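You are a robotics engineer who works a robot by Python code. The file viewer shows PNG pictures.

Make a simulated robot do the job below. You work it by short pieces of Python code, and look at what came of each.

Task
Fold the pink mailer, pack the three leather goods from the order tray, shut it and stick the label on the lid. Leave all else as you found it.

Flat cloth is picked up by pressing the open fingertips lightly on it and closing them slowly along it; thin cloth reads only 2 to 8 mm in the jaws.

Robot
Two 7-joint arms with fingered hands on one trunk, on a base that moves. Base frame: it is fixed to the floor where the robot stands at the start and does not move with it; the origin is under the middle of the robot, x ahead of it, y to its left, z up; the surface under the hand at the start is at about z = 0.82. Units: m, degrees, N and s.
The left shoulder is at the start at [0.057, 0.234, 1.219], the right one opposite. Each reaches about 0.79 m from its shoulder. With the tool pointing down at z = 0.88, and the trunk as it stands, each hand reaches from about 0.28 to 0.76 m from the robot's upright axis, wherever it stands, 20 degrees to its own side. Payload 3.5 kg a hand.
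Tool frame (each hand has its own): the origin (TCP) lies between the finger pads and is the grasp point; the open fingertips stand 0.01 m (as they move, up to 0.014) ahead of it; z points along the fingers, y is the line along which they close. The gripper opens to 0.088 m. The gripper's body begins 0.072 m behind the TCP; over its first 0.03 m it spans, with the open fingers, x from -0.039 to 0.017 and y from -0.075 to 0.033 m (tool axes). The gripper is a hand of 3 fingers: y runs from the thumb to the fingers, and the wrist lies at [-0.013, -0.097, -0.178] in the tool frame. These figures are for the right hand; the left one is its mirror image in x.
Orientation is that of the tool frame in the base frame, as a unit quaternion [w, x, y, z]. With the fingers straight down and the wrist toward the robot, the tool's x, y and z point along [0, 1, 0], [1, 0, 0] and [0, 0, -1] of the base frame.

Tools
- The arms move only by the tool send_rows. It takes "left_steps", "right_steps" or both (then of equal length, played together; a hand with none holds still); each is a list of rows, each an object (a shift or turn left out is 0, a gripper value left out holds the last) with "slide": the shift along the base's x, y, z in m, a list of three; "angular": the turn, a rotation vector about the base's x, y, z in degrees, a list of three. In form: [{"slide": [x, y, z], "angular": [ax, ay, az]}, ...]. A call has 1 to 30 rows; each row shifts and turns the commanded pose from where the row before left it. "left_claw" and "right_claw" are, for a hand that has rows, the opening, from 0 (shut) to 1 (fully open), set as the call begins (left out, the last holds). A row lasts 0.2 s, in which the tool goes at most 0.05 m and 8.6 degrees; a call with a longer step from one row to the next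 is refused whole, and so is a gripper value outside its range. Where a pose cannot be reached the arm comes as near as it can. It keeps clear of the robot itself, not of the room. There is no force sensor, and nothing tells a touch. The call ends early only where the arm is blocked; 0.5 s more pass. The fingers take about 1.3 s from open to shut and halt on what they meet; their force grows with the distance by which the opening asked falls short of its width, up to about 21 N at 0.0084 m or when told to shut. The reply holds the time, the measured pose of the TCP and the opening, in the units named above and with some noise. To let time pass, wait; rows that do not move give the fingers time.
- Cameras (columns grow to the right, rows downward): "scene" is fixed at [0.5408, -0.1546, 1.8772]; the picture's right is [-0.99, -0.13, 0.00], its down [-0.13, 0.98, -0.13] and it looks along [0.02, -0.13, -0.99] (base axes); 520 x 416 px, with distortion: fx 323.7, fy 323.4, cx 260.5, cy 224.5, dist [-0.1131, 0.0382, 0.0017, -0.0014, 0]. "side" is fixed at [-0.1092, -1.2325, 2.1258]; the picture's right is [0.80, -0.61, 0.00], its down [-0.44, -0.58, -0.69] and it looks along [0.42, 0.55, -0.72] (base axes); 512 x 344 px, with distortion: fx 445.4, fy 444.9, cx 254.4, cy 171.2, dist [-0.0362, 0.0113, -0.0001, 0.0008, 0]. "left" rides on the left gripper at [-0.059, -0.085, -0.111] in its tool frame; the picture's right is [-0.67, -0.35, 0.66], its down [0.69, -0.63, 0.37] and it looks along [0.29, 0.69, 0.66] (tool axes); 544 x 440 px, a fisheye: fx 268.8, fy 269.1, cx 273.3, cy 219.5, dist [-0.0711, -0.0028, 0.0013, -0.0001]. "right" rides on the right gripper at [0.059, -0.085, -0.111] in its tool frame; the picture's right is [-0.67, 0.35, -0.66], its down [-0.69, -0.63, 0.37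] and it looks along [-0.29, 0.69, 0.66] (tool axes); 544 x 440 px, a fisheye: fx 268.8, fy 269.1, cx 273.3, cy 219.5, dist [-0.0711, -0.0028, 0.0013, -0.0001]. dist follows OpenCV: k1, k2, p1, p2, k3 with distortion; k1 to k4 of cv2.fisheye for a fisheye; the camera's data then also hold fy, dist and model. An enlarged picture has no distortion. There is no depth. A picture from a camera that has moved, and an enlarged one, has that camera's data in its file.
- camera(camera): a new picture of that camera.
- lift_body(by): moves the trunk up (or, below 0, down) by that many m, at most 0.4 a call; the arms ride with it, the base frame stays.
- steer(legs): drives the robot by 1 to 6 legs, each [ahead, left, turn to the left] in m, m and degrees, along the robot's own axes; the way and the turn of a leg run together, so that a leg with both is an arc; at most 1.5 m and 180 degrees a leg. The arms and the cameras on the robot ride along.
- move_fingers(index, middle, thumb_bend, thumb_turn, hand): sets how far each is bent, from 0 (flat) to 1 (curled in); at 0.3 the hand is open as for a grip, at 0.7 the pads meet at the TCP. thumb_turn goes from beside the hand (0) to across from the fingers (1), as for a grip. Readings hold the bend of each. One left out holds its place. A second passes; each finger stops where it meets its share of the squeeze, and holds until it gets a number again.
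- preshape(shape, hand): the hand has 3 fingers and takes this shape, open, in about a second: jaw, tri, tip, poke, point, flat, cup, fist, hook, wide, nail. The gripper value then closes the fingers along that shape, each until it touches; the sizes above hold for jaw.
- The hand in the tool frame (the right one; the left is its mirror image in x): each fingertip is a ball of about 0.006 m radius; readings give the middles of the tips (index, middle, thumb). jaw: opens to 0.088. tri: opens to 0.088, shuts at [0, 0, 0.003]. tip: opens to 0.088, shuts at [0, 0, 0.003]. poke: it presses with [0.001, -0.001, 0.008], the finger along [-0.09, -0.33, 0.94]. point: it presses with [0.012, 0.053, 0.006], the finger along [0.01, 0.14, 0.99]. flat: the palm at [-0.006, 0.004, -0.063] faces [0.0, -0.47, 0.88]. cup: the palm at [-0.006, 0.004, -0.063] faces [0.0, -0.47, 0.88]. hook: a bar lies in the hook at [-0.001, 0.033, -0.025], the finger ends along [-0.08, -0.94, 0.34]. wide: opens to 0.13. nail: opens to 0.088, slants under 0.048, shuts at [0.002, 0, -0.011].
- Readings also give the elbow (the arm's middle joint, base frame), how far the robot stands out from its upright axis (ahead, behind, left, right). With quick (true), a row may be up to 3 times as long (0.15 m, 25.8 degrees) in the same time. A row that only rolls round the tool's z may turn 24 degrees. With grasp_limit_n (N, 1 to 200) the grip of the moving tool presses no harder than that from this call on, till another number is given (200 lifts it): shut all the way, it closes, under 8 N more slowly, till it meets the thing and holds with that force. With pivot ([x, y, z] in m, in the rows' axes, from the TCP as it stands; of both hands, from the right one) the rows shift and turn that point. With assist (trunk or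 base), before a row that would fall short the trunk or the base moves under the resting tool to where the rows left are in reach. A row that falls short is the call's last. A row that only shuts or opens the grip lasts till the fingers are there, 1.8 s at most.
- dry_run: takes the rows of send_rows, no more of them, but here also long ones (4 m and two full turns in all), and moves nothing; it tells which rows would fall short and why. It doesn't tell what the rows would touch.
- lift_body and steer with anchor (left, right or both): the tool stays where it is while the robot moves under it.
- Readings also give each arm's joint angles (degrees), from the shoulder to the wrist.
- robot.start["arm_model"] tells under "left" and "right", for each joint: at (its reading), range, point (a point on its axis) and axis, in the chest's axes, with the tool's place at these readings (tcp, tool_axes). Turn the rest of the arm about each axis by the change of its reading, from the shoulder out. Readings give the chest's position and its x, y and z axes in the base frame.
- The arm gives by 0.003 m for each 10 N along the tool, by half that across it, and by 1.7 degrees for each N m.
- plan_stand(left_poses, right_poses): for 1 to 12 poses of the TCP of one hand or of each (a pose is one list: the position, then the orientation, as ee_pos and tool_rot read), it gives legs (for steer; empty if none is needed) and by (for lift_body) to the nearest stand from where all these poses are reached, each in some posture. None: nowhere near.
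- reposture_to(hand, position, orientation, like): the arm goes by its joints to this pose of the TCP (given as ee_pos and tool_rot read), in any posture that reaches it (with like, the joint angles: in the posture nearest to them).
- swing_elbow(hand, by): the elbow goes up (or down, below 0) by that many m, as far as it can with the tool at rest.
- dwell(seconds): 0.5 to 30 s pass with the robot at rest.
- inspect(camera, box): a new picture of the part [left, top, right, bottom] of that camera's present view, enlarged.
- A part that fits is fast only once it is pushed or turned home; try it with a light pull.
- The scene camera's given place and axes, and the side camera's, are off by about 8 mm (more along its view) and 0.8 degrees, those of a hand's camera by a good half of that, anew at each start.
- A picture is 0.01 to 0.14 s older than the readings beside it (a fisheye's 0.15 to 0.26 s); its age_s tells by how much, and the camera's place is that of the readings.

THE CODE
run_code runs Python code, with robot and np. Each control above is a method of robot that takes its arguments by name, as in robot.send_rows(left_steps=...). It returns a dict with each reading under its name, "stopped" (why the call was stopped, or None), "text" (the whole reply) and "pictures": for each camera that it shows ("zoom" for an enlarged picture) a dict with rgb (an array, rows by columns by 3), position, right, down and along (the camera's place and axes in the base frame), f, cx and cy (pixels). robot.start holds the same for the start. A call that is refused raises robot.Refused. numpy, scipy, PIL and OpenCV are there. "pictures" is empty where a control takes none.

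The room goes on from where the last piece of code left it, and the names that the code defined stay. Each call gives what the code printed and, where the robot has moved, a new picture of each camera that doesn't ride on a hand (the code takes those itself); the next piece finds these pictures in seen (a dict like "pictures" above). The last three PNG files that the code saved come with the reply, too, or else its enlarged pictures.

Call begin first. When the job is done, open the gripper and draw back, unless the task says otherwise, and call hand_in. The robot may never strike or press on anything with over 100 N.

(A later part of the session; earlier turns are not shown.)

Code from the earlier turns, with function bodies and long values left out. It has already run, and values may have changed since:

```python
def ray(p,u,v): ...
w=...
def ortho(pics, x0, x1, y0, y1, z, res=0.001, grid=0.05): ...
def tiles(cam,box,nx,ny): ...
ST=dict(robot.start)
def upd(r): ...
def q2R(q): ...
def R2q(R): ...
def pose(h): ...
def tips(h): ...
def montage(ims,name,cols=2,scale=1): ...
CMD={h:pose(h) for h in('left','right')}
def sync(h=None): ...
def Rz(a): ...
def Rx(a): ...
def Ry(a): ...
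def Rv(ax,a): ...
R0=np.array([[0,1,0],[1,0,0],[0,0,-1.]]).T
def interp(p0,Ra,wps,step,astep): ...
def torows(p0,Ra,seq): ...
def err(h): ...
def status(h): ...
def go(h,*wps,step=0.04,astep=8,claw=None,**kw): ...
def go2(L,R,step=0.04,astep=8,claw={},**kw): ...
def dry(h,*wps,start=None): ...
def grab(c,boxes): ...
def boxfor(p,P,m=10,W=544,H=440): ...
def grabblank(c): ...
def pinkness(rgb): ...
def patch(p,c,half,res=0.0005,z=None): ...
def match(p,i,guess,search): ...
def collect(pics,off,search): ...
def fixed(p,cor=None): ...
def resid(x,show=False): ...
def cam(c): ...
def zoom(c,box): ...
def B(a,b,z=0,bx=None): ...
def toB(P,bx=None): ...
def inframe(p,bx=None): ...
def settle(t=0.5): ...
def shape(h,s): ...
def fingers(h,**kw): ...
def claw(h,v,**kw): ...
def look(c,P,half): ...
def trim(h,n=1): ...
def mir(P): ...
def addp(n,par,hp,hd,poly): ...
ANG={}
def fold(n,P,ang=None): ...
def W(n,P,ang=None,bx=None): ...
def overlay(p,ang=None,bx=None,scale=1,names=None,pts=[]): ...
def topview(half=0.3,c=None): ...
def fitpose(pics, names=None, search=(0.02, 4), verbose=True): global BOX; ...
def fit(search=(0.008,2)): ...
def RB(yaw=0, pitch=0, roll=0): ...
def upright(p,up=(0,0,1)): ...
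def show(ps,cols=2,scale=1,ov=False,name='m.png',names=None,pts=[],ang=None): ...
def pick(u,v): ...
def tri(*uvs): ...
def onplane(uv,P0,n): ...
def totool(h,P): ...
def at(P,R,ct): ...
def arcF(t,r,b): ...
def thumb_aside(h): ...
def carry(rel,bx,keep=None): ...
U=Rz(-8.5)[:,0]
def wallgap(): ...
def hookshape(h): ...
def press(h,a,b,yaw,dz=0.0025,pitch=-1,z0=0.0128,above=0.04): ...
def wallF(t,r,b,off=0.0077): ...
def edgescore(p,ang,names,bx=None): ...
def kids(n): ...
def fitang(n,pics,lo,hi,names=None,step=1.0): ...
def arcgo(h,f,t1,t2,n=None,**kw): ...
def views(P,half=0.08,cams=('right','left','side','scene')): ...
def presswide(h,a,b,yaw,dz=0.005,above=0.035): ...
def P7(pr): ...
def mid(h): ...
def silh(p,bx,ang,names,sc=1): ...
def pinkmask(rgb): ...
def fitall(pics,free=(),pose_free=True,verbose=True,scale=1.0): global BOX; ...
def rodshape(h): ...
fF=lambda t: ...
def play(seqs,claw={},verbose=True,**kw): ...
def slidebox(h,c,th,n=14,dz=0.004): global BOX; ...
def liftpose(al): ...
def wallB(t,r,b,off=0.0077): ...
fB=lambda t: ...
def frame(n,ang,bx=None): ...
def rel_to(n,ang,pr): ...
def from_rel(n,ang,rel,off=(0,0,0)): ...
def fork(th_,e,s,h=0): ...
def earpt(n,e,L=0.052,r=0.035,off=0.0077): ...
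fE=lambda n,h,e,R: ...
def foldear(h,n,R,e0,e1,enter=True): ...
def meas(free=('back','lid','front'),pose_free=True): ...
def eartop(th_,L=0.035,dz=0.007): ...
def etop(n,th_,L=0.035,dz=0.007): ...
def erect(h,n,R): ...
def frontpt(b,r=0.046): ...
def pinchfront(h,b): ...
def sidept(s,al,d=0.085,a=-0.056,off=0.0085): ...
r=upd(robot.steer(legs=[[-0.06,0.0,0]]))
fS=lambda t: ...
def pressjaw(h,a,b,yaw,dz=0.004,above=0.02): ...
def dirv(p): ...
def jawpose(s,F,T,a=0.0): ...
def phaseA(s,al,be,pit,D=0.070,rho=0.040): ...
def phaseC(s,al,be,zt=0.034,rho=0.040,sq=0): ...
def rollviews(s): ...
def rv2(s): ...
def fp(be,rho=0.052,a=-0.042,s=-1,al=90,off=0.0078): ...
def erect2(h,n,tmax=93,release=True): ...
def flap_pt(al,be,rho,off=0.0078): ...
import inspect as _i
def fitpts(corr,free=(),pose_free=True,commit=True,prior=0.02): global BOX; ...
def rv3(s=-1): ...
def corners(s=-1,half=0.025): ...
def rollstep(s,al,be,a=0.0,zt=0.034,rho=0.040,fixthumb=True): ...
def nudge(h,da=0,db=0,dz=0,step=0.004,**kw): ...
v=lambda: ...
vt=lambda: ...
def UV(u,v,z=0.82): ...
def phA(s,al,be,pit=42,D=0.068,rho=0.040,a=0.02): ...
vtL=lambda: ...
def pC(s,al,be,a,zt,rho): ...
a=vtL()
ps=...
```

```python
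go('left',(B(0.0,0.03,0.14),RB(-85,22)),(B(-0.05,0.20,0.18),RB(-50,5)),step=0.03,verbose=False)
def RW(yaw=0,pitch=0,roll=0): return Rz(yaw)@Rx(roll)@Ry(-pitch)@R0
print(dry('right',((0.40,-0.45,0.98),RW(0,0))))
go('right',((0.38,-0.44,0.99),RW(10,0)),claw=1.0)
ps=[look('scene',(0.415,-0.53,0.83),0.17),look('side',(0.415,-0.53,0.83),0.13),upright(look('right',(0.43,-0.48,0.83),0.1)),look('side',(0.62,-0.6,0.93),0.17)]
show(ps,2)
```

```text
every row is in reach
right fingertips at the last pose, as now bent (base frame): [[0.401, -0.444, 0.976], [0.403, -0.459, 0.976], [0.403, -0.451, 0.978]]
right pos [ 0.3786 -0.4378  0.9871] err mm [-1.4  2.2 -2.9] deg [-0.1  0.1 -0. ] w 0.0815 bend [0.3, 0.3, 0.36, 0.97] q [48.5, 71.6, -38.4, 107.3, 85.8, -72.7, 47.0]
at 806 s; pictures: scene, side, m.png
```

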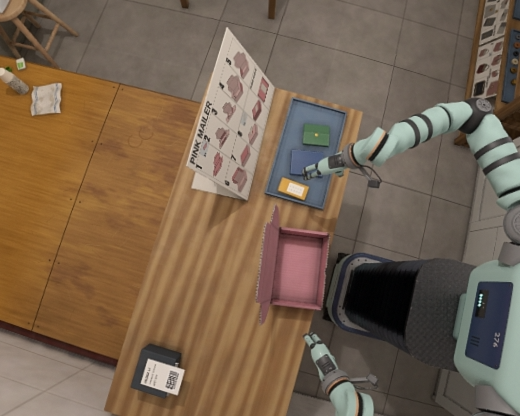

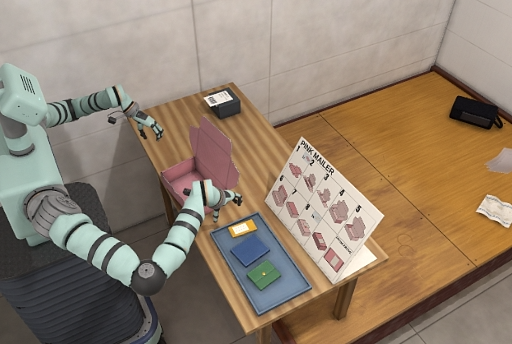

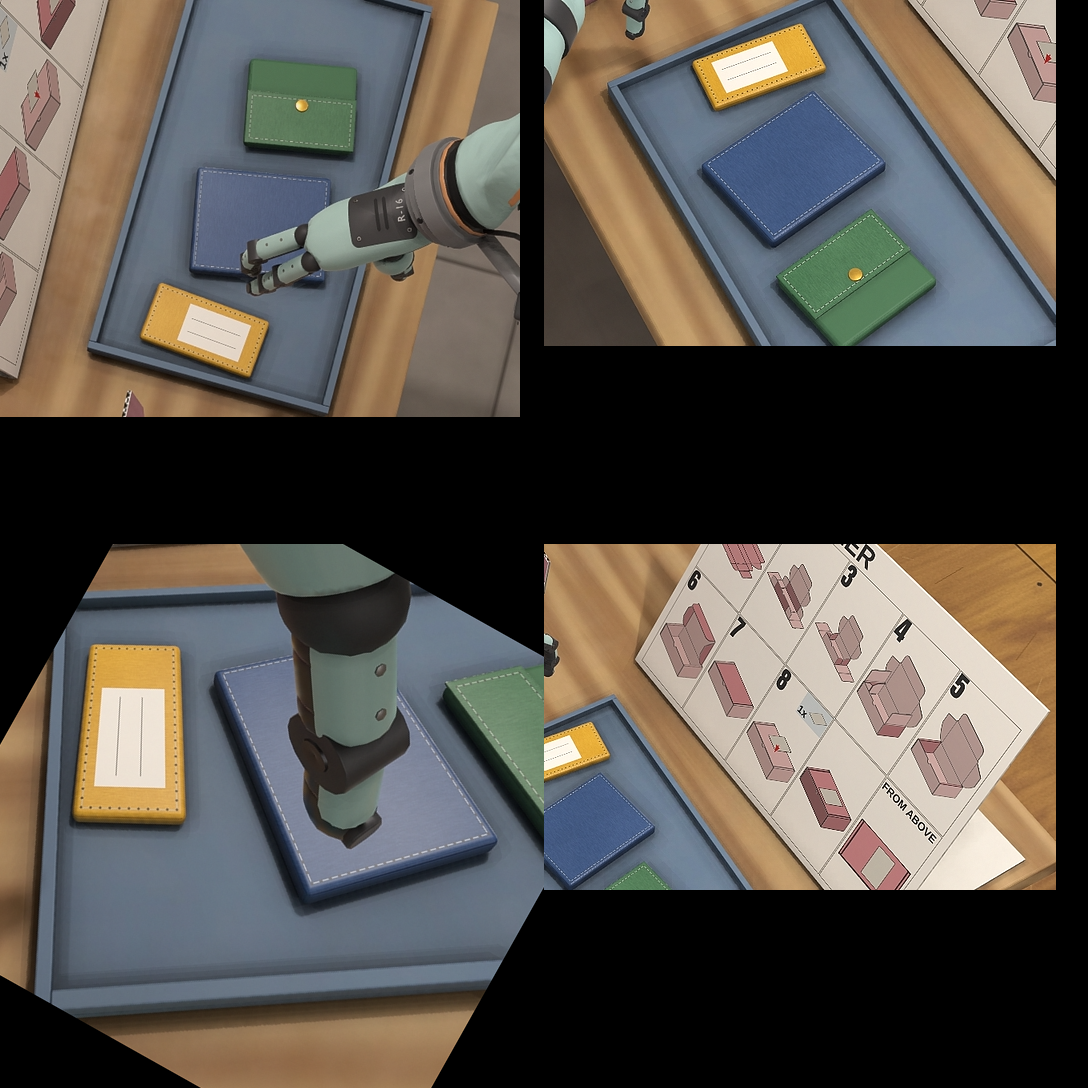

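```python
for n,uv in [('wal ++',[(191,267),(814,94),(216,671)]),('wal +-',[(199,168),(884,161)]),('wal --',[(333,179),(772,234),(495,840)]),('wal -+',[(704,164),(306,891)]),
 ('tag ++',[(141,336),(803,25),(91,646)]),('tag +-',[(161,283),(824,65),(181,647)]),('tag --',[(269,320),(716,103),(186,815)]),('tag -+',[(251,373),(693,62),(74,813)]),
 ('white',[(178,341),(775,40),(104,688)]),('white2',[(252,327),(727,92),(166,787)]),
 ('snap',[(301.5,105),(855,274)]),('pou ++',[(244,143),(872,209),(445,683)]),('pou +-',[(250,60),(934,279)]),('pou -+',[(355,152),(778,276)]),('pou --',[(358,68),(843,343)]),
 ('tray in',[(100,341),(52,986)]),('trayfl',[(322,398),(54,990)]),('rim',[(328,409),(36,1003),(609,82)])]:
    P,e=tri(*uv); print(n,P.round(4),round(e*1000,1))
```

```text
wal ++ [ 0.4655 -0.479   0.8352] 0.5
wal +- [ 0.468  -0.5619  0.8387] 0.1
wal -- [ 0.36   -0.5636  0.8424] 2.3
wal -+ [ 0.3595 -0.481   0.8364] 0.9
tag ++ [ 0.4997 -0.4182  0.8312] 1.5
tag +- [ 0.4872 -0.4636  0.835 ] 2.4
tag -- [ 0.398  -0.4425  0.8377] 1.7
tag -+ [ 0.4084 -0.3972  0.8354] 1.1
white [ 0.4704 -0.4187  0.8339] 2.8
white2 [ 0.4118 -0.4369  0.8351] 1.5
snap [ 0.3902 -0.6253  0.8407] 0.1
pou ++ [ 0.4337 -0.5889  0.8379] 1.2
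pou +- [ 0.4351 -0.6609  0.8358] 0.6
pou -+ [ 0.3442 -0.5919  0.8399] 1.9
pou -- [ 0.3481 -0.6632  0.842 ] 1.2
tray in [ 0.4664 -0.4134  0.614 ] 80.4
trayfl [ 0.3487 -0.3826  0.8366] 2.0
rim [ 0.3448 -0.3753  0.8383] 0.7
at 806 s; pictures: none, as the robot has not moved
```

```python
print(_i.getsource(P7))
G=dict(wal=dict(c=np.array([0.413,-0.5215,0.837]),th=0.8),pou=dict(c=np.array([0.390,-0.626,0.839]),th=1.5),tag=dict(c=np.array([0.448,-0.430,0.834]),th=-13))
poses=[(G['wal']['c'],RW(91)),(G['pou']['c'],RW(91)),(G['tag']['c'],RW(-13)),(B(0,0.03,0.01),RB(90)),(B(0,0.03,0.14),RB(90)),(B(0,-0.055,0.01),RB(0)),(G['pou']['c']+[0,0,0.12],RW(91))]
r=robot.plan_stand(right_poses=[P7(*p) for p in poses]); print(r['text'] if isinstance(r,dict) else r)
print({k:v for k,v in ST.items() if k not in('pictures','text')})
```

```text
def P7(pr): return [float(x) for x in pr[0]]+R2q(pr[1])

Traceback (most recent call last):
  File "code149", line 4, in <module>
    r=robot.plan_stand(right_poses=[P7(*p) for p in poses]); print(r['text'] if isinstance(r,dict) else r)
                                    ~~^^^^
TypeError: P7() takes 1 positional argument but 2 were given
at 806 s; pictures: none, as the robot has not moved
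```

```python
r=robot.plan_stand(right_poses=[P7(p) for p in poses]); print(r['text'] if isinstance(r,dict) else r)
print({k:v for k,v in ST.items() if k not in('pictures','text')})
```

```text
legs: [[0.15, -0.075, 0.0]]
by: -0.1
{'stopped': None, 'time': 804.3, 'left_ee_pos': [0.3561, 0.0246, 0.9963], 'left_tool_rot': [0.04, 0.938, 0.345, 0.015], 'left_gripper_width': 0.0399, 'left_shape': 'jaw', 'left_bend': [0.52, 0.52, 0.53, 1.0], 'left_fingertips': [[-0.005, 0.0257, 0.0033], [0.009, 0.0249, 0.0025], [0.0002, -0.0271, 0.0031]], 'left_joint angles': [32.8, 50.6, -16.5, 127.7, 87.9, -95.2, 41.9], 'left_elbow': [0.1557, 0.3356, 1.0322], 'right_ee_pos': [0.3786, -0.4378, 0.9871], 'right_tool_rot': [0.0, 0.643, 0.766, -0.001], 'right_gripper_width': 0.0815, 'right_shape': 'jaw', 'right_bend': [0.3, 0.3, 0.36, 0.97], 'right_fingertips': [[0.0059, 0.0489, 0.0019], [-0.0088, 0.0501, 0.0025], [0.0002, -0.0504, 0.0012]], 'right_joint angles': [48.5, 71.6, -38.4, 107.3, 85.8, -72.7, 47.0], 'right_elbow': [0.0283, -0.6004, 1.1433], 'trunk travel left (down, up)': [-0.267, 0.187], 'robot x, y, heading': [-0.1032, -0.0803, -8.3], 'stands out': [0.594, 0.259, 0.526, 0.566], 'chest position': [-0.1005, -0.0811, 1.1915], 'chest axes': [[0.9845, -0.1463, -0.0966], [0.147, 0.9891, 0.0001], [0.0955, -0.0143, 0.9953]], 'arm_model': {'left': {'at': [95.29, 47.64, -66.43, 106.48, 98.89, -107.59, 112.8], 'range': [[-66.0, 170.0], [-23.0, 147.0], [-147.0, 147.0], [2.0, 144.0], [-164.0, 164.0], [-164.0, 164.0], [-172.0, 172.0]], 'point': [[0.0369, 0.1729, 0.001], [0.0567, 0.2339, 0.0219], [0.1341, 0.2755, 0.0424], [0.3273, 0.347, 0.0959], [0.3695, 0.2629, 0.1144], [0.4015, 0.0725, 0.1371], [0.4383, 0.0725, 0.0962]], 'axis': [[0.0008, -0.9553, -0.2956], [-0.0946, -0.2943, 0.951], [-0.8578,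 -0.4606, -0.2279], [0.2887, -0.0651, -0.9552], [-0.1643, 0.9795, -0.1164], [-0.9278, 0.3356, -0.1632], [-0.6697, 0.0, 0.7426]], 'slides': [False, False, False, False, False, False, False], 'tcp': [0.5136, 0.0598, -0.0315], 'tool_axes': [[0.0, 1.0, 0.0001], [0.9961, 0.0, 0.088], [0.088, 0.0001, -0.9961]]}, 'right': {'at': [16.75, -6.45, 5.83, 136.1, 48.15, -140.67, 48.36], 'range': [[-66.0, 170.0], [-23.0, 147.0], [-147.0, 147.0], [2.0, 144.0], [-164.0, 164.0], [-164.0, 164.0], [-172.0, 172.0]], 'point': [[0.0369, -0.1731, 0.001], [0.0426, -0.2402, 0.0018], [0.0667, -0.2291, -0.0845], [0.1507, -0.2034, -0.2783], [0.2196, -0.2104, -0.212], [0.3122, -0.2299, -0.0422], [0.349, -0.2299, -0.083]], 'axis': [[-0.0007, -0.9554, 0.2954], [-0.9569, -0.0851, -0.2777], [0.2664, 0.1238, -0.9559], [0.0179, -0.9922, -0.1235], [0.4763, -0.1002, 0.8736], [0.8156, -0.5753, 0.0619], [0.6697, 0.0001, -0.7426]], 'slides': [False, False, False, False, False, False, False], 'tcp': [0.4243, -0.2172, -0.2108], 'tool_axes': [[-0.0001, 1.0, 0.0001], [0.9961, 0.0001, 0.0879], [0.0879, 0.0001, -0.9961]]}}, "left joints allow a turn about the tool's z of": [120.0, -70.0], "right joints allow a turn about the tool's z of": [80.0, -110.0], 'stopped in row 7 (left hand)': 'the arm was blocked; the commanded pose is now the measured one', 'right hand out of reach, approached as far as the arm can': 'row 9 (row 9: joint 4 at its end (1 is at the shoulder); short by 0.007 m and 1.0 degrees)', 'stopped in row 2 (left hand)': 'the arm was blocked; the commanded pose is now the measured one'}
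at 808 s; pictures: scene, side
```

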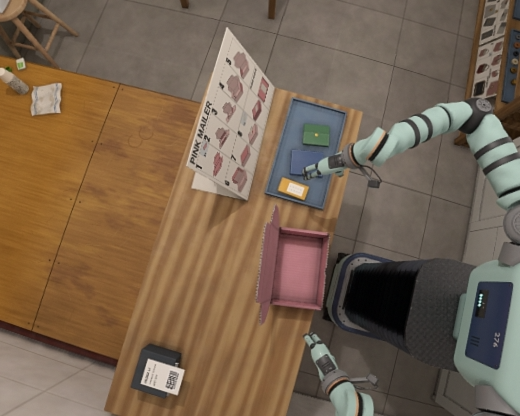

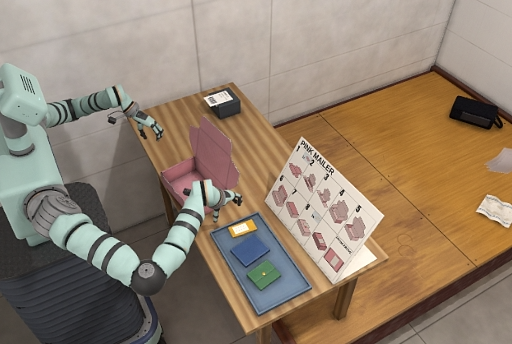

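```python
go2([((0.27,0.08,1.03),RW(-40,0))],[((0.30,-0.40,1.0),RW(30,0))],verbose=False); print(wallgap())
upd(robot.steer(legs=[[0.11,-0.12,0]])); sync(); print(ST['robot x, y, heading'],ST['stopped'])
shape('right','wide')
w=G['wal']['c']; p_=G['pou']['c']; t_=G['tag']['c']; up=np.array([0,0,0.12])
print(dry('right',(w+up,RW(91)),(w,RW(91)),(w+up,RW(91)),(B(0,0.03,0.14),RB(90)),(B(0,0.03,0.01),RB(90)),(B(0,0.03,0.14),RB(90)),(p_+up,RW(91)),(p_,RW(91)),(p_+up,RW(91)),(t_+up,RW(-13)),(t_,RW(-13)),(t_+up,RW(-13)),(B(0,-0.055,0.14),RB(0)),(B(0,-0.055,0.01),RB(0))))
print(ST['right_fingertips'],ST['right_gripper_width'])
```

```text
STOPPED None 1.1706]
left joints allow a turn about the tool's z of: [110.0, 0.0]
right joints allow a turn about the tool's z of: [90.0, -100.0]
trunk travel left (down, up): [-0.267, 0.187]
robot x, y, heading: [-0.1032, -0.0803, -8.3]
stands out: [0.504, 0.259, 0.523, 0.589]
chest position: [-0.1017, -0.0807, 1.1896]
chest axes: [[0.9845, -0.1463, -0.0971], [0.147, 0.9891, 0.0003], [0.096, -0.0145, 0.9953]]
left pos [0.2829 0.0738 1.0238] err mm [12.9 -6.2 -6.2] deg [-0.3 -0.2 -1.1] w 0.0391 bend [0.52, 0.52, 0.53, 1.0] q [25.0, 46.8, 0.3, 143.9, 105.9, -126.3, 67.1]
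right pos [ 0.2985 -0.4007  0.997 ] err mm [-1.5 -0.7 -3. ] deg [ 0.  -0.2  0.3] w 0.0815 bend [0.3, 0.3, 0.36, 0.97] q [39.9, 81.8, -32.7, 122.4, 97.1, -65.0, 28.9]
Traceback (most recent call last):
  File "code151", line 1, in <module>
    go2([((0.27,0.08,1.03),RW(-40,0))],[((0.30,-0.40,1.0),RW(30,0))],verbose=False); print(wallgap())
    ~~~^^^^^^^^^^^^^^^^^^^^^^^^^^^^^^^^^^^^^^^^^^^^^^^^^^^^^^^^^^^^^^^^^^^^^^^^^^^^
  File "code6", line 51, in go2
    return play({'left':interp(*CMD['left'],L,step,astep),'right':interp(*CMD['right'],R,step,astep)},claw,**kw)
  File "code51", line 8, in play
    r=_play(seqs,claw,verbose,**kw)
  File "code6", line 44, in play
    raise RuntimeError('move fell short')
RuntimeError: move fell short
at 812 s; pictures: scene, side
```

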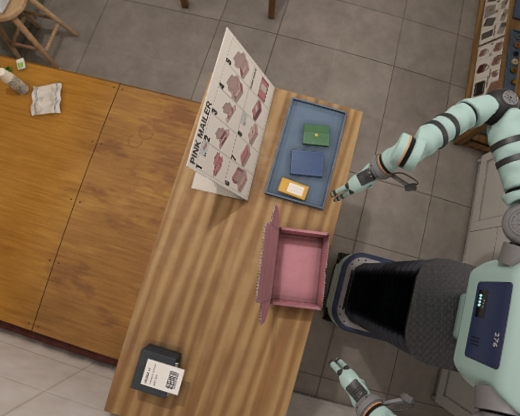

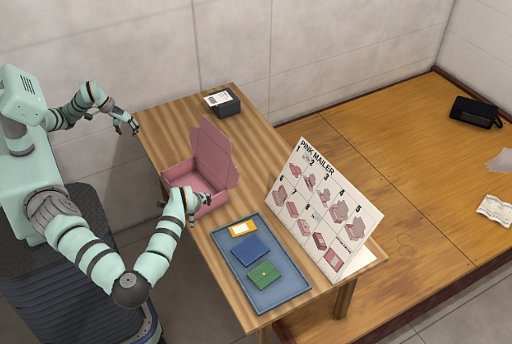

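```python
print(wallgap())
upd(robot.steer(legs=[[0.11,-0.12,0]])); sync(); print(ST['robot x, y, heading'],ST['stopped'])
go('left',((0.42,0.10,1.02),RW(-30,0)),verbose=False); print(wallgap())
shape('right','wide')
w=G['wal']['c']; p_=G['pou']['c']; t_=G['tag']['c']; up=np.array([0,0,0.12])
print(dry('right',(w+up,RW(91)),(w,RW(91)),(w+up,RW(91)),(B(0,0.03,0.14),RB(90)),(B(0,0.03,0.01),RB(90)),(B(0,0.03,0.14),RB(90)),(p_+up,RW(91)),(p_,RW(91)),(p_+up,RW(91)),(t_+up,RW(-13)),(t_,RW(-13)),(t_+up,RW(-13)),(B(0,-0.055,0.14),RB(0)),(B(0,-0.055,0.01),RB(0))))
print(ST['right_fingertips'],ST['right_gripper_width'])
```

```text
0.126
[-0.015, -0.2185, -8.5] None
0.23
every row is in reach
right fingertips at the last pose, as now bent (base frame): [[0.474, -0.223, 0.841], [0.474, -0.237, 0.839], [0.335, -0.228, 0.842]]
[[0.0051, 0.0685, -0.011], [-0.0095, 0.0694, -0.0091], [-0.0009, -0.0701, -0.0118]] 0.1278
at 819 s; pictures: scene, side
```

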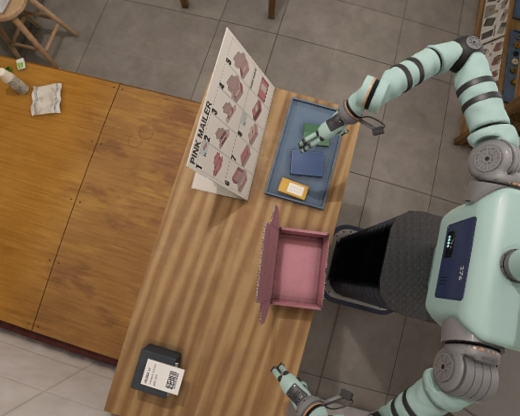

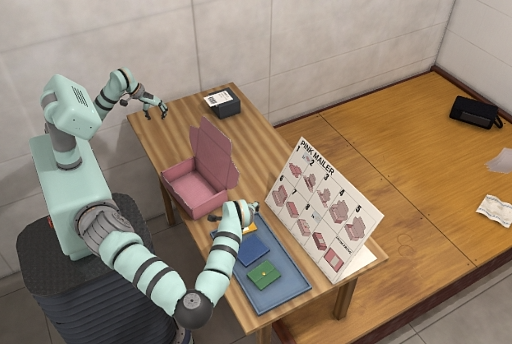

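```python
go('right',(w+[0,0,0.10],RW(50)),(w+[0,0,0.08],RW(91)),verbose=False)
for c in (0.64,0.72,0.80):
    claw('right',c,verbose=False); settle(0.5); print(c,ST['right_gripper_width'],ST['right_fingertips'])
go('right',(w+[0,0,0.025],RW(91)),step=0.02,verbose=False); trim('right'); print(tips('right').round(4))
ps=[look('scene',w,0.11),look('side',w,0.1),upright(look('right',w,0.085)),cam('right')]
show(ps,2,ov=True,names=['slotFL'],pts=[w+Rz(0.8)@[sx*0.054,sy*0.0415,0] for sx in(1,-1) for sy in(1,-1)])
```

```text
0.64 0.0791 [[0.0053, 0.0457, 0.0028], [-0.0096, 0.0464, 0.0042], [-0.0006, -0.0479, 0.0019]]
0.72 0.0944 [[0.0045, 0.0515, 0.0019], [-0.0111, 0.0529, 0.0019], [-0.0007, -0.0533, -0.0004]]
0.8 0.1044 [[0.0061, 0.0571, -0.0023], [-0.0096, 0.0579, -0.0012], [0.0006, -0.0577, -0.0032]]
[[ 0.4054 -0.4654  0.8632]
 [ 0.4211 -0.4644  0.8621]
 [ 0.4127 -0.5801  0.8641]]
at 828 s; pictures: scene, side, m.png
```

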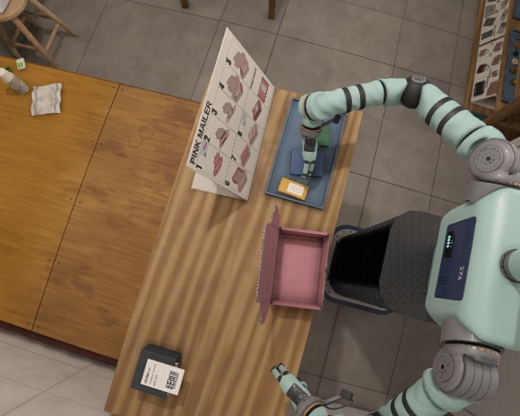

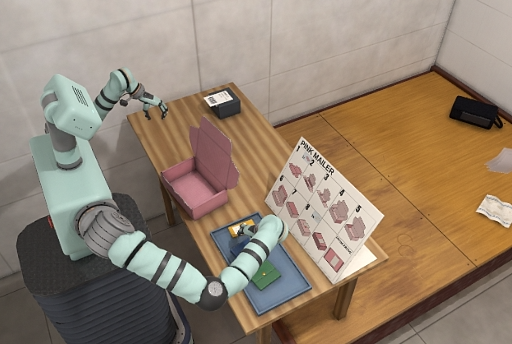

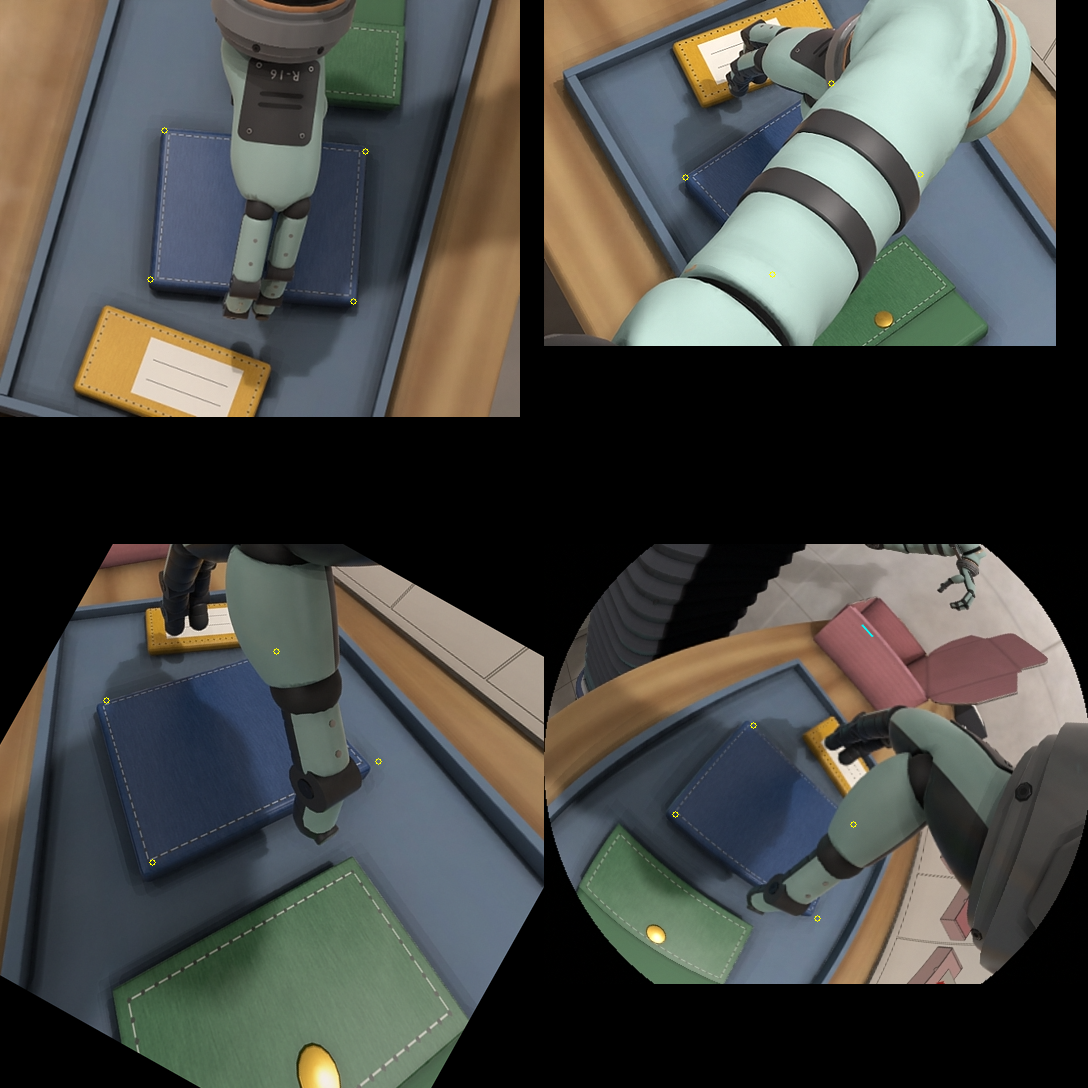

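```python
claw('right',0.76,verbose=False)
go('right',(w+[0,0.001,0.006],RW(91)),step=0.01,verbose=False); trim('right'); print(tips('right').round(4))
for z in (0.836,0.8335,0.831):
    go('right',((w[0],w[1]+0.001,z),None),step=0.003,verbose=False); settle(0.5); print(z,err('right')[0].round(1),tips('right')[:,2].round(4))
    if err('right')[0][2]>1.0: break
```

```text
[[ 0.4068 -0.468   0.844 ]
 [ 0.4225 -0.468   0.8435]
 [ 0.4139 -0.5787  0.8451]]
0.836 [-0.1 -0.3 -0.2] [0.8364 0.8359 0.8375]
0.8335 [ 0.5 -1.2 -0.1] [0.834  0.8335 0.8351]
0.831 [2.  0.2 0.6] [0.8324 0.8307 0.8331]
at 834 s; pictures: scene, side
```

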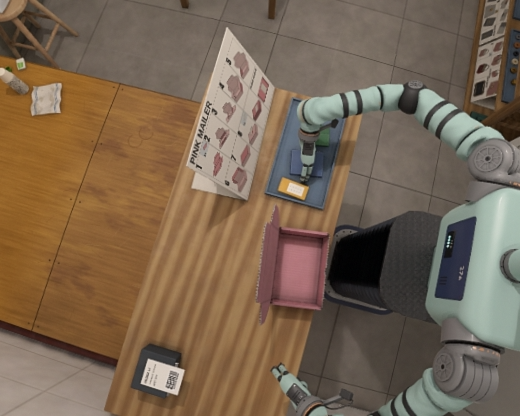

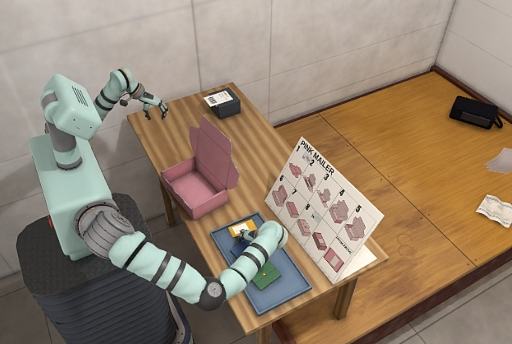

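```python
go('right',((w[0],w[1]+0.001,0.8342),None),step=0.003,verbose=False)
claw('right',0.55); settle(0.7); print(ST['right_gripper_width'],tips('right').round(4))
nudge('right',dz=0.03,step=0.006); settle(0.5); print(ST['right_gripper_width'],tips('right').round(4))
ps=[upright(look('right',w+[0,0,0.02],0.085)),look('scene',w,0.11),upright(look('left',w+[0,0,0.02],0.09))]
show(ps,2)
```

```text
right pos [ 0.4141 -0.5205  0.8363] err mm [1.1 0.  2.1] deg [0. 0. 0.] w 0.0846 bend [0.32, 0.33, 0.3, 0.98] q [42.3, 52.1, -40.6, 81.1, 125.5, -89.8, -51.8]
0.0846 [[ 0.408  -0.4728  0.8322]
 [ 0.4224 -0.4734  0.833 ]
 [ 0.4147 -0.5697  0.8348]]
0.0841 [[ 0.4087 -0.4747  0.8586]
 [ 0.4231 -0.4752  0.8594]
 [ 0.4171 -0.5714  0.8602]]
at 839 s; pictures: scene, side, m.png
```

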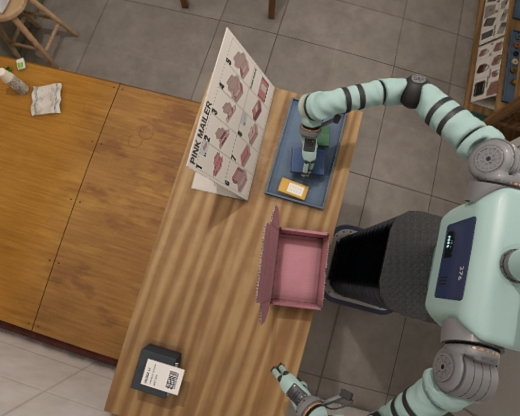

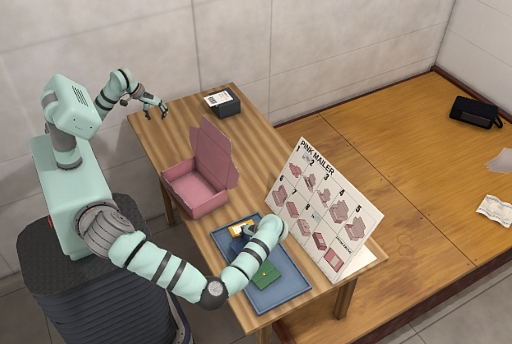

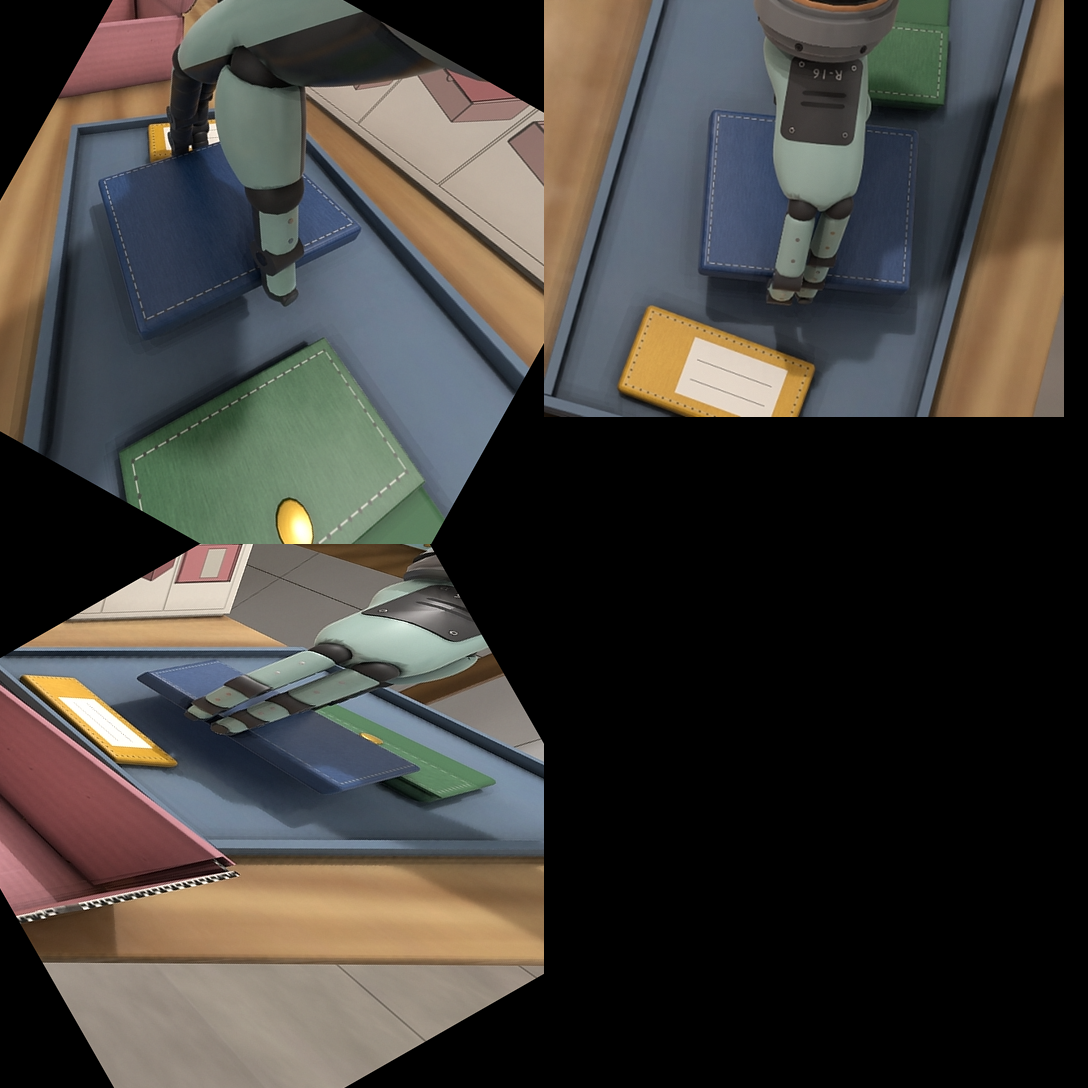

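```python
go('right',((w[0]-0.005,w[1],0.93),None),(B(-0.008,-0.12,0.11),RB(90.5)),(B(-0.002,0.032,0.105),RB(90.5)),step=0.025,verbose=False); trim('right')
a=look('scene',B(0,0,0.05),0.15)
go('right',(B(-0.002,0.032,0.03),None),step=0.015,verbose=False); trim('right'); print(ST['right_gripper_width'],toB(tips('right')).round(4))
ps=[a,look('scene',B(0,0,0.05),0.15),upright(look('right',B(0,0.03,0.02),0.085)),look('side',B(0,0.02,0.04),0.12)]
show(ps,2)
```

```text
0.0844 [[-0.0092  0.0791  0.0278]
 [ 0.0052  0.0783  0.0286]
 [-0.0032 -0.0166  0.029 ]]
at 846 s; pictures: scene, side, m.png
```

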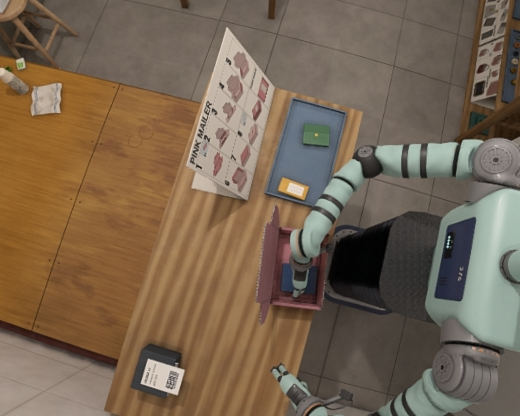

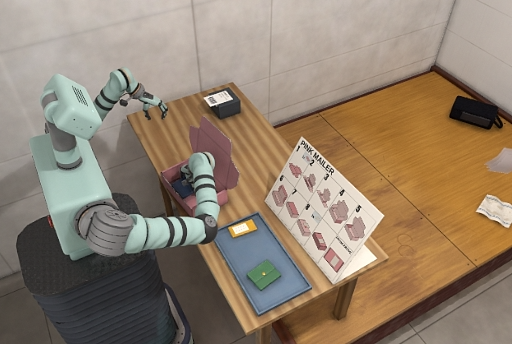

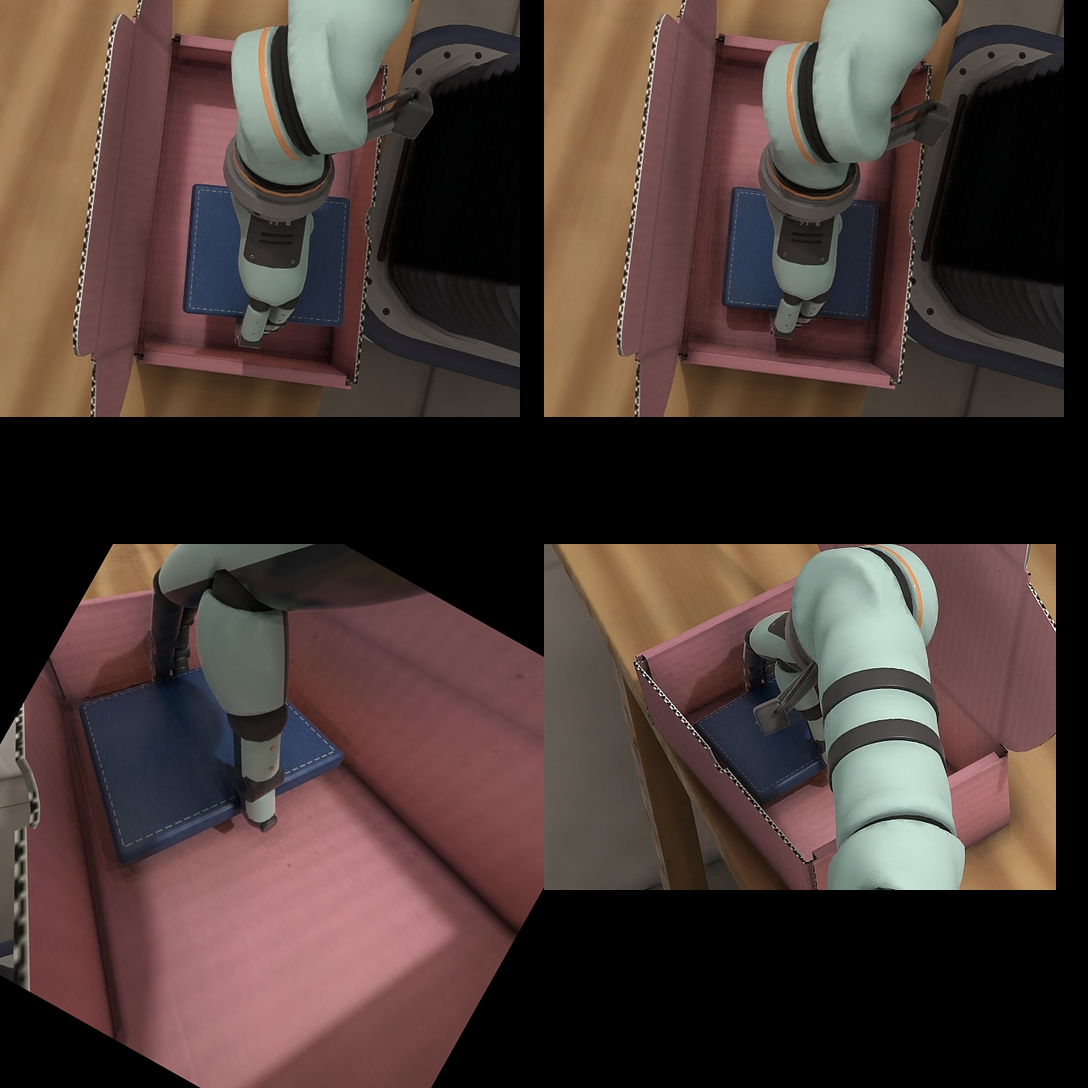

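```python
go('right',(B(0.005,0.032,0.026),None),(B(0.005,0.032,0.0128),None),step=0.004); 
claw('right',0.77,verbose=False); settle(0.5)
go('right',(B(0.005,0.032,0.05),None),step=0.01,verbose=False); go('right',(B(-0.005,0.0,0.11),None),step=0.03,verbose=False)
go('right',((p_[0],p_[1]+0.1,0.93),RW(91.5)),(p_+[0,0,0.06],RW(91.5)),verbose=False); claw('right',0.69,verbose=False)
go('right',(p_+[0,0,0.02],RW(91.5)),step=0.02,verbose=False); trim('right'); print(ST['right_gripper_width'],tips('right').round(4))
ps=[look('scene',B(0,0,0.05),0.15),look('scene',p_,0.1),upright(look('right',p_,0.085)),look('side',B(0,0.02,0.04),0.12)]
show(ps,2,ov=True,names=['slotFL'],pts=[p_+Rz(1.5)@[sx*0.0445,sy*0.036,0] for sx in(1,-1) for sy in(1,-1)])
```

```text
right pos [ 0.4081 -0.1418  0.8357] err mm [-2.9 -0.5  2.9] deg [-0.1  0.1 -0.1] w 0.0844 bend [0.33, 0.33, 0.3, 0.98] q [60.4, 10.5, -61.2, 75.7, 92.4, -70.5, -15.9]
0.0829 [[ 0.385  -0.5767  0.8554]
 [ 0.3995 -0.5755  0.8537]
 [ 0.3926 -0.6785  0.8565]]
at 860 s; pictures: scene, side, m.png
```

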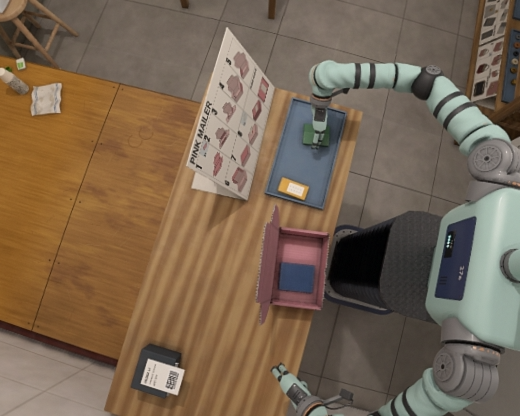

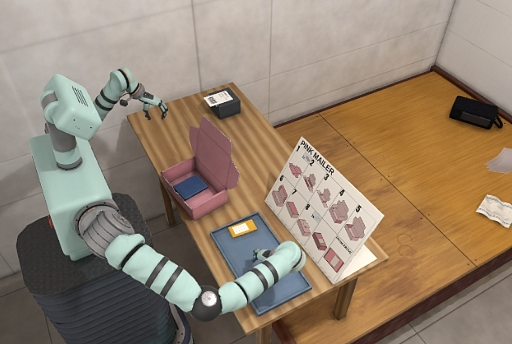

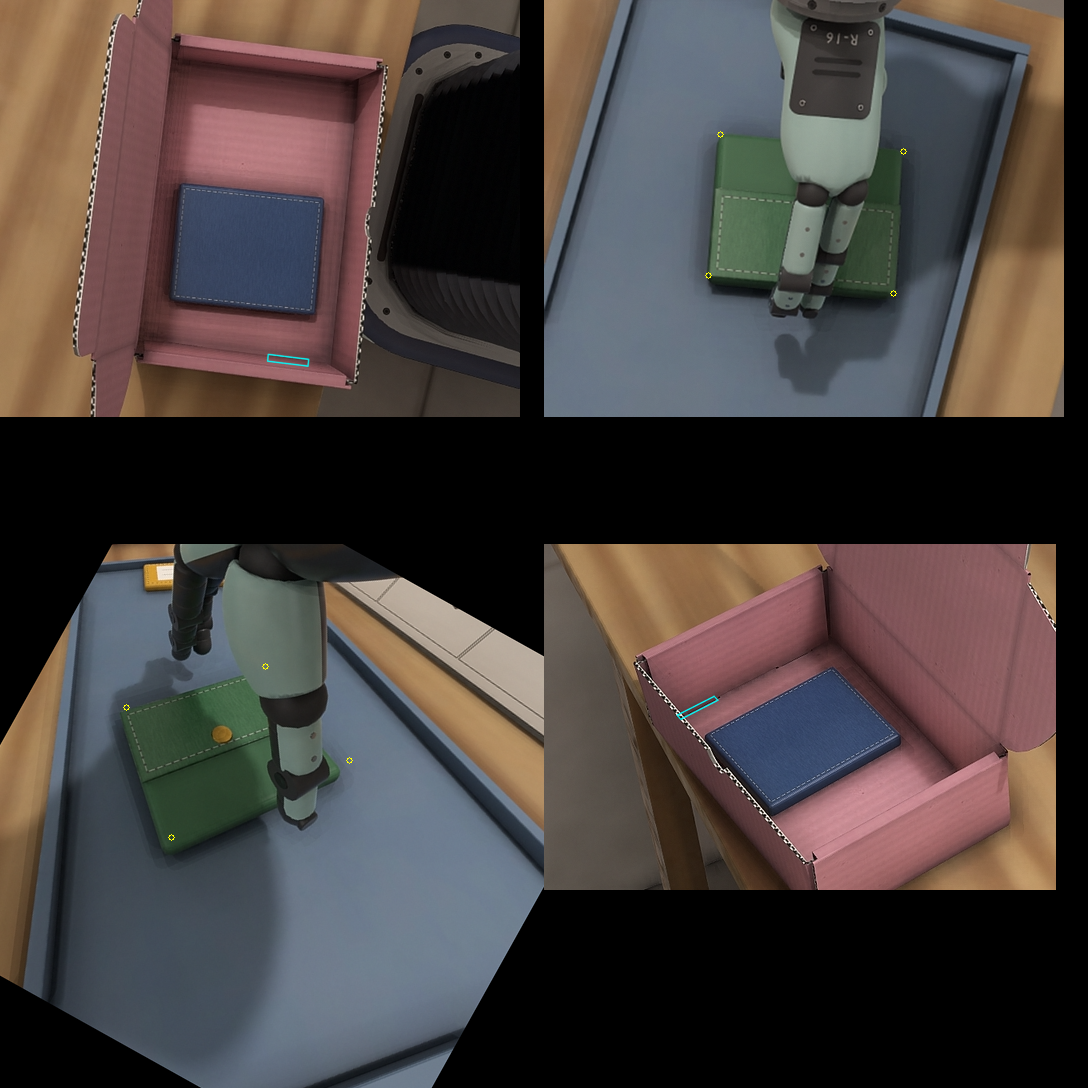

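```python
go('right',((p_[0],p_[1],0.845),None),step=0.01,verbose=False); trim('right')
go('right',((p_[0],p_[1],0.8355),None),step=0.004,verbose=False); print(err('right')[0].round(1),tips('right').round(4))
claw('right',0.45); settle(0.7); print(ST['right_gripper_width'],tips('right').round(4))
nudge('right',dz=0.03,step=0.006); settle(0.5); print(ST['right_gripper_width'])
a=upright(look('right',p_+[0,0,0.02],0.085))
assert 0.06<ST['right_gripper_width']<0.08
go('right',((p_[0],p_[1]+0.02,0.93),None),(B(-0.004,-0.12,0.11),RB(90.5)),(B(0.004,0.030,0.105),RB(90.5)),step=0.025,verbose=False)
go('right',(B(0.004,0.030,0.045),None),step=0.015,verbose=False); trim('right'); print(ST['right_gripper_width'],toB(tips('right')).round(4))
ps=[a,look('scene',B(0,0,0.05),0.15),upright(look('right',B(0,0.03,0.02),0.085))]
show(ps,2)
```

```text
[ 1.6 -0.6 -0.8] [[ 0.3852 -0.576   0.8323]
 [ 0.3997 -0.5748  0.8306]
 [ 0.3928 -0.6778  0.8334]]
right pos [ 0.3909 -0.6256  0.8357] err mm [0.9 0.4 0.2] deg [ 0.2 -0.1 -0. ] w 0.0738 bend [0.37, 0.36, 0.36, 0.99] q [38.6, 59.1, -36.1, 71.6, 135.6, -98.4, -64.0]
0.0737 [[ 0.3846 -0.5834  0.8321]
 [ 0.3989 -0.5818  0.8324]
 [ 0.3929 -0.6638  0.8321]]
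0.0736
0.0744 [[-0.0011  0.0721  0.042 ]
 [ 0.0132  0.0736  0.0423]
 [ 0.0054 -0.0091  0.0429]]
at 876 s; pictures: scene, side, m.png
```

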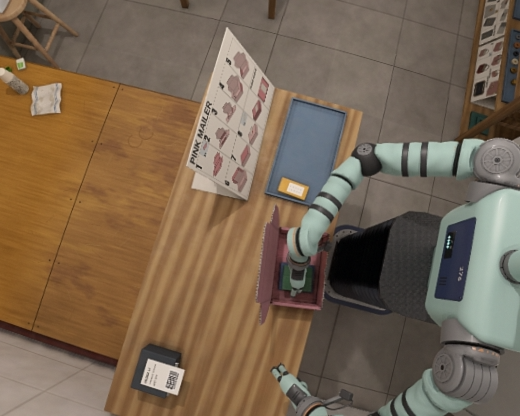

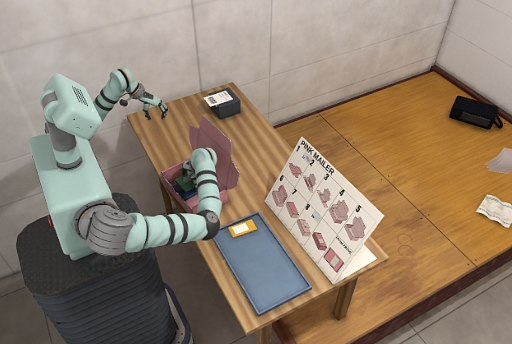

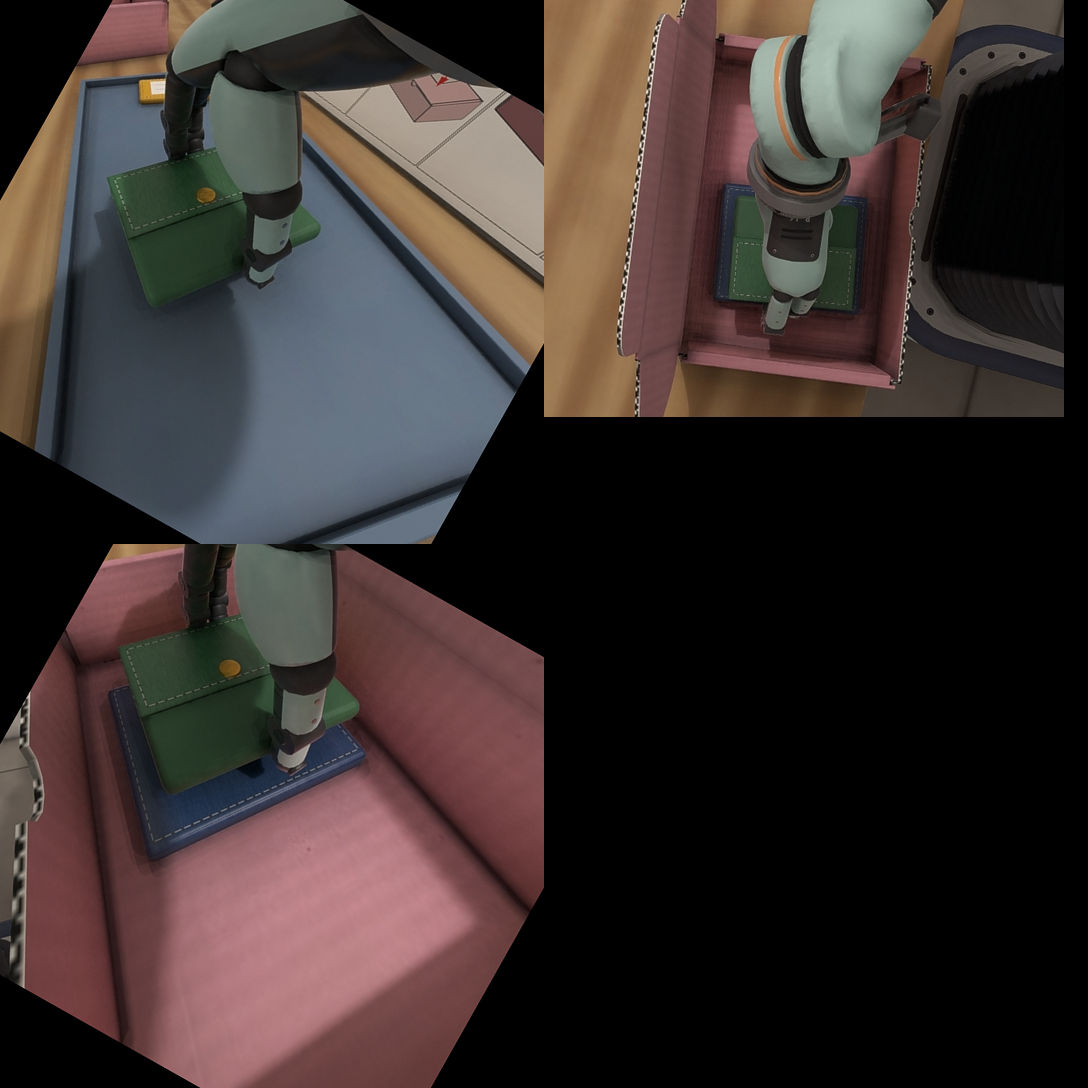

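```python
go('right',(B(0.004,0.030,0.0275),None),step=0.004)
claw('right',0.69,verbose=False); settle(0.5)
go('right',(B(0.004,0.030,0.06),None),step=0.01,verbose=False); go('right',(B(-0.01,0.0,0.115),None),step=0.03,verbose=False)
go('right',((t_[0]-0.05,t_[1]+0.02,0.94),RW(40)),(t_+[0,0,0.08],RW(-13)),verbose=False); claw('right',0.86,verbose=False)
go('right',(t_+[0,0,0.022],RW(-13)),step=0.02,verbose=False); trim('right'); print(ST['right_gripper_width'],tips('right').round(4),tips('right')@U)
ps=[look('scene',B(0,0,0.05),0.15),look('scene',t_,0.1),upright(look('right',t_,0.085)),look('side',t_,0.1)]
show(ps,2,ov=True,names=['slotFL'],pts=[t_+Rz(-13)@[sx*0.0465,sy*0.0235,0] for sx in(1,-1) for sy in(1,-1)])
```

```text
right pos [ 0.41   -0.1436  0.8487] err mm [-0.  -0.3  1.2] deg [-0.1  0.2  0.1] w 0.0744 bend [0.37, 0.36, 0.36, 0.99] q [62.4, 11.4, -61.7, 76.5, 94.2, -70.9, -14.8]
0.1113 [[ 0.5078 -0.4391  0.8615]
 [ 0.5061 -0.4539  0.8601]
 [ 0.3872 -0.4163  0.862 ]] [0.56714862 0.56764893 0.44445922]
at 888 s; pictures: scene, side, m.png
```

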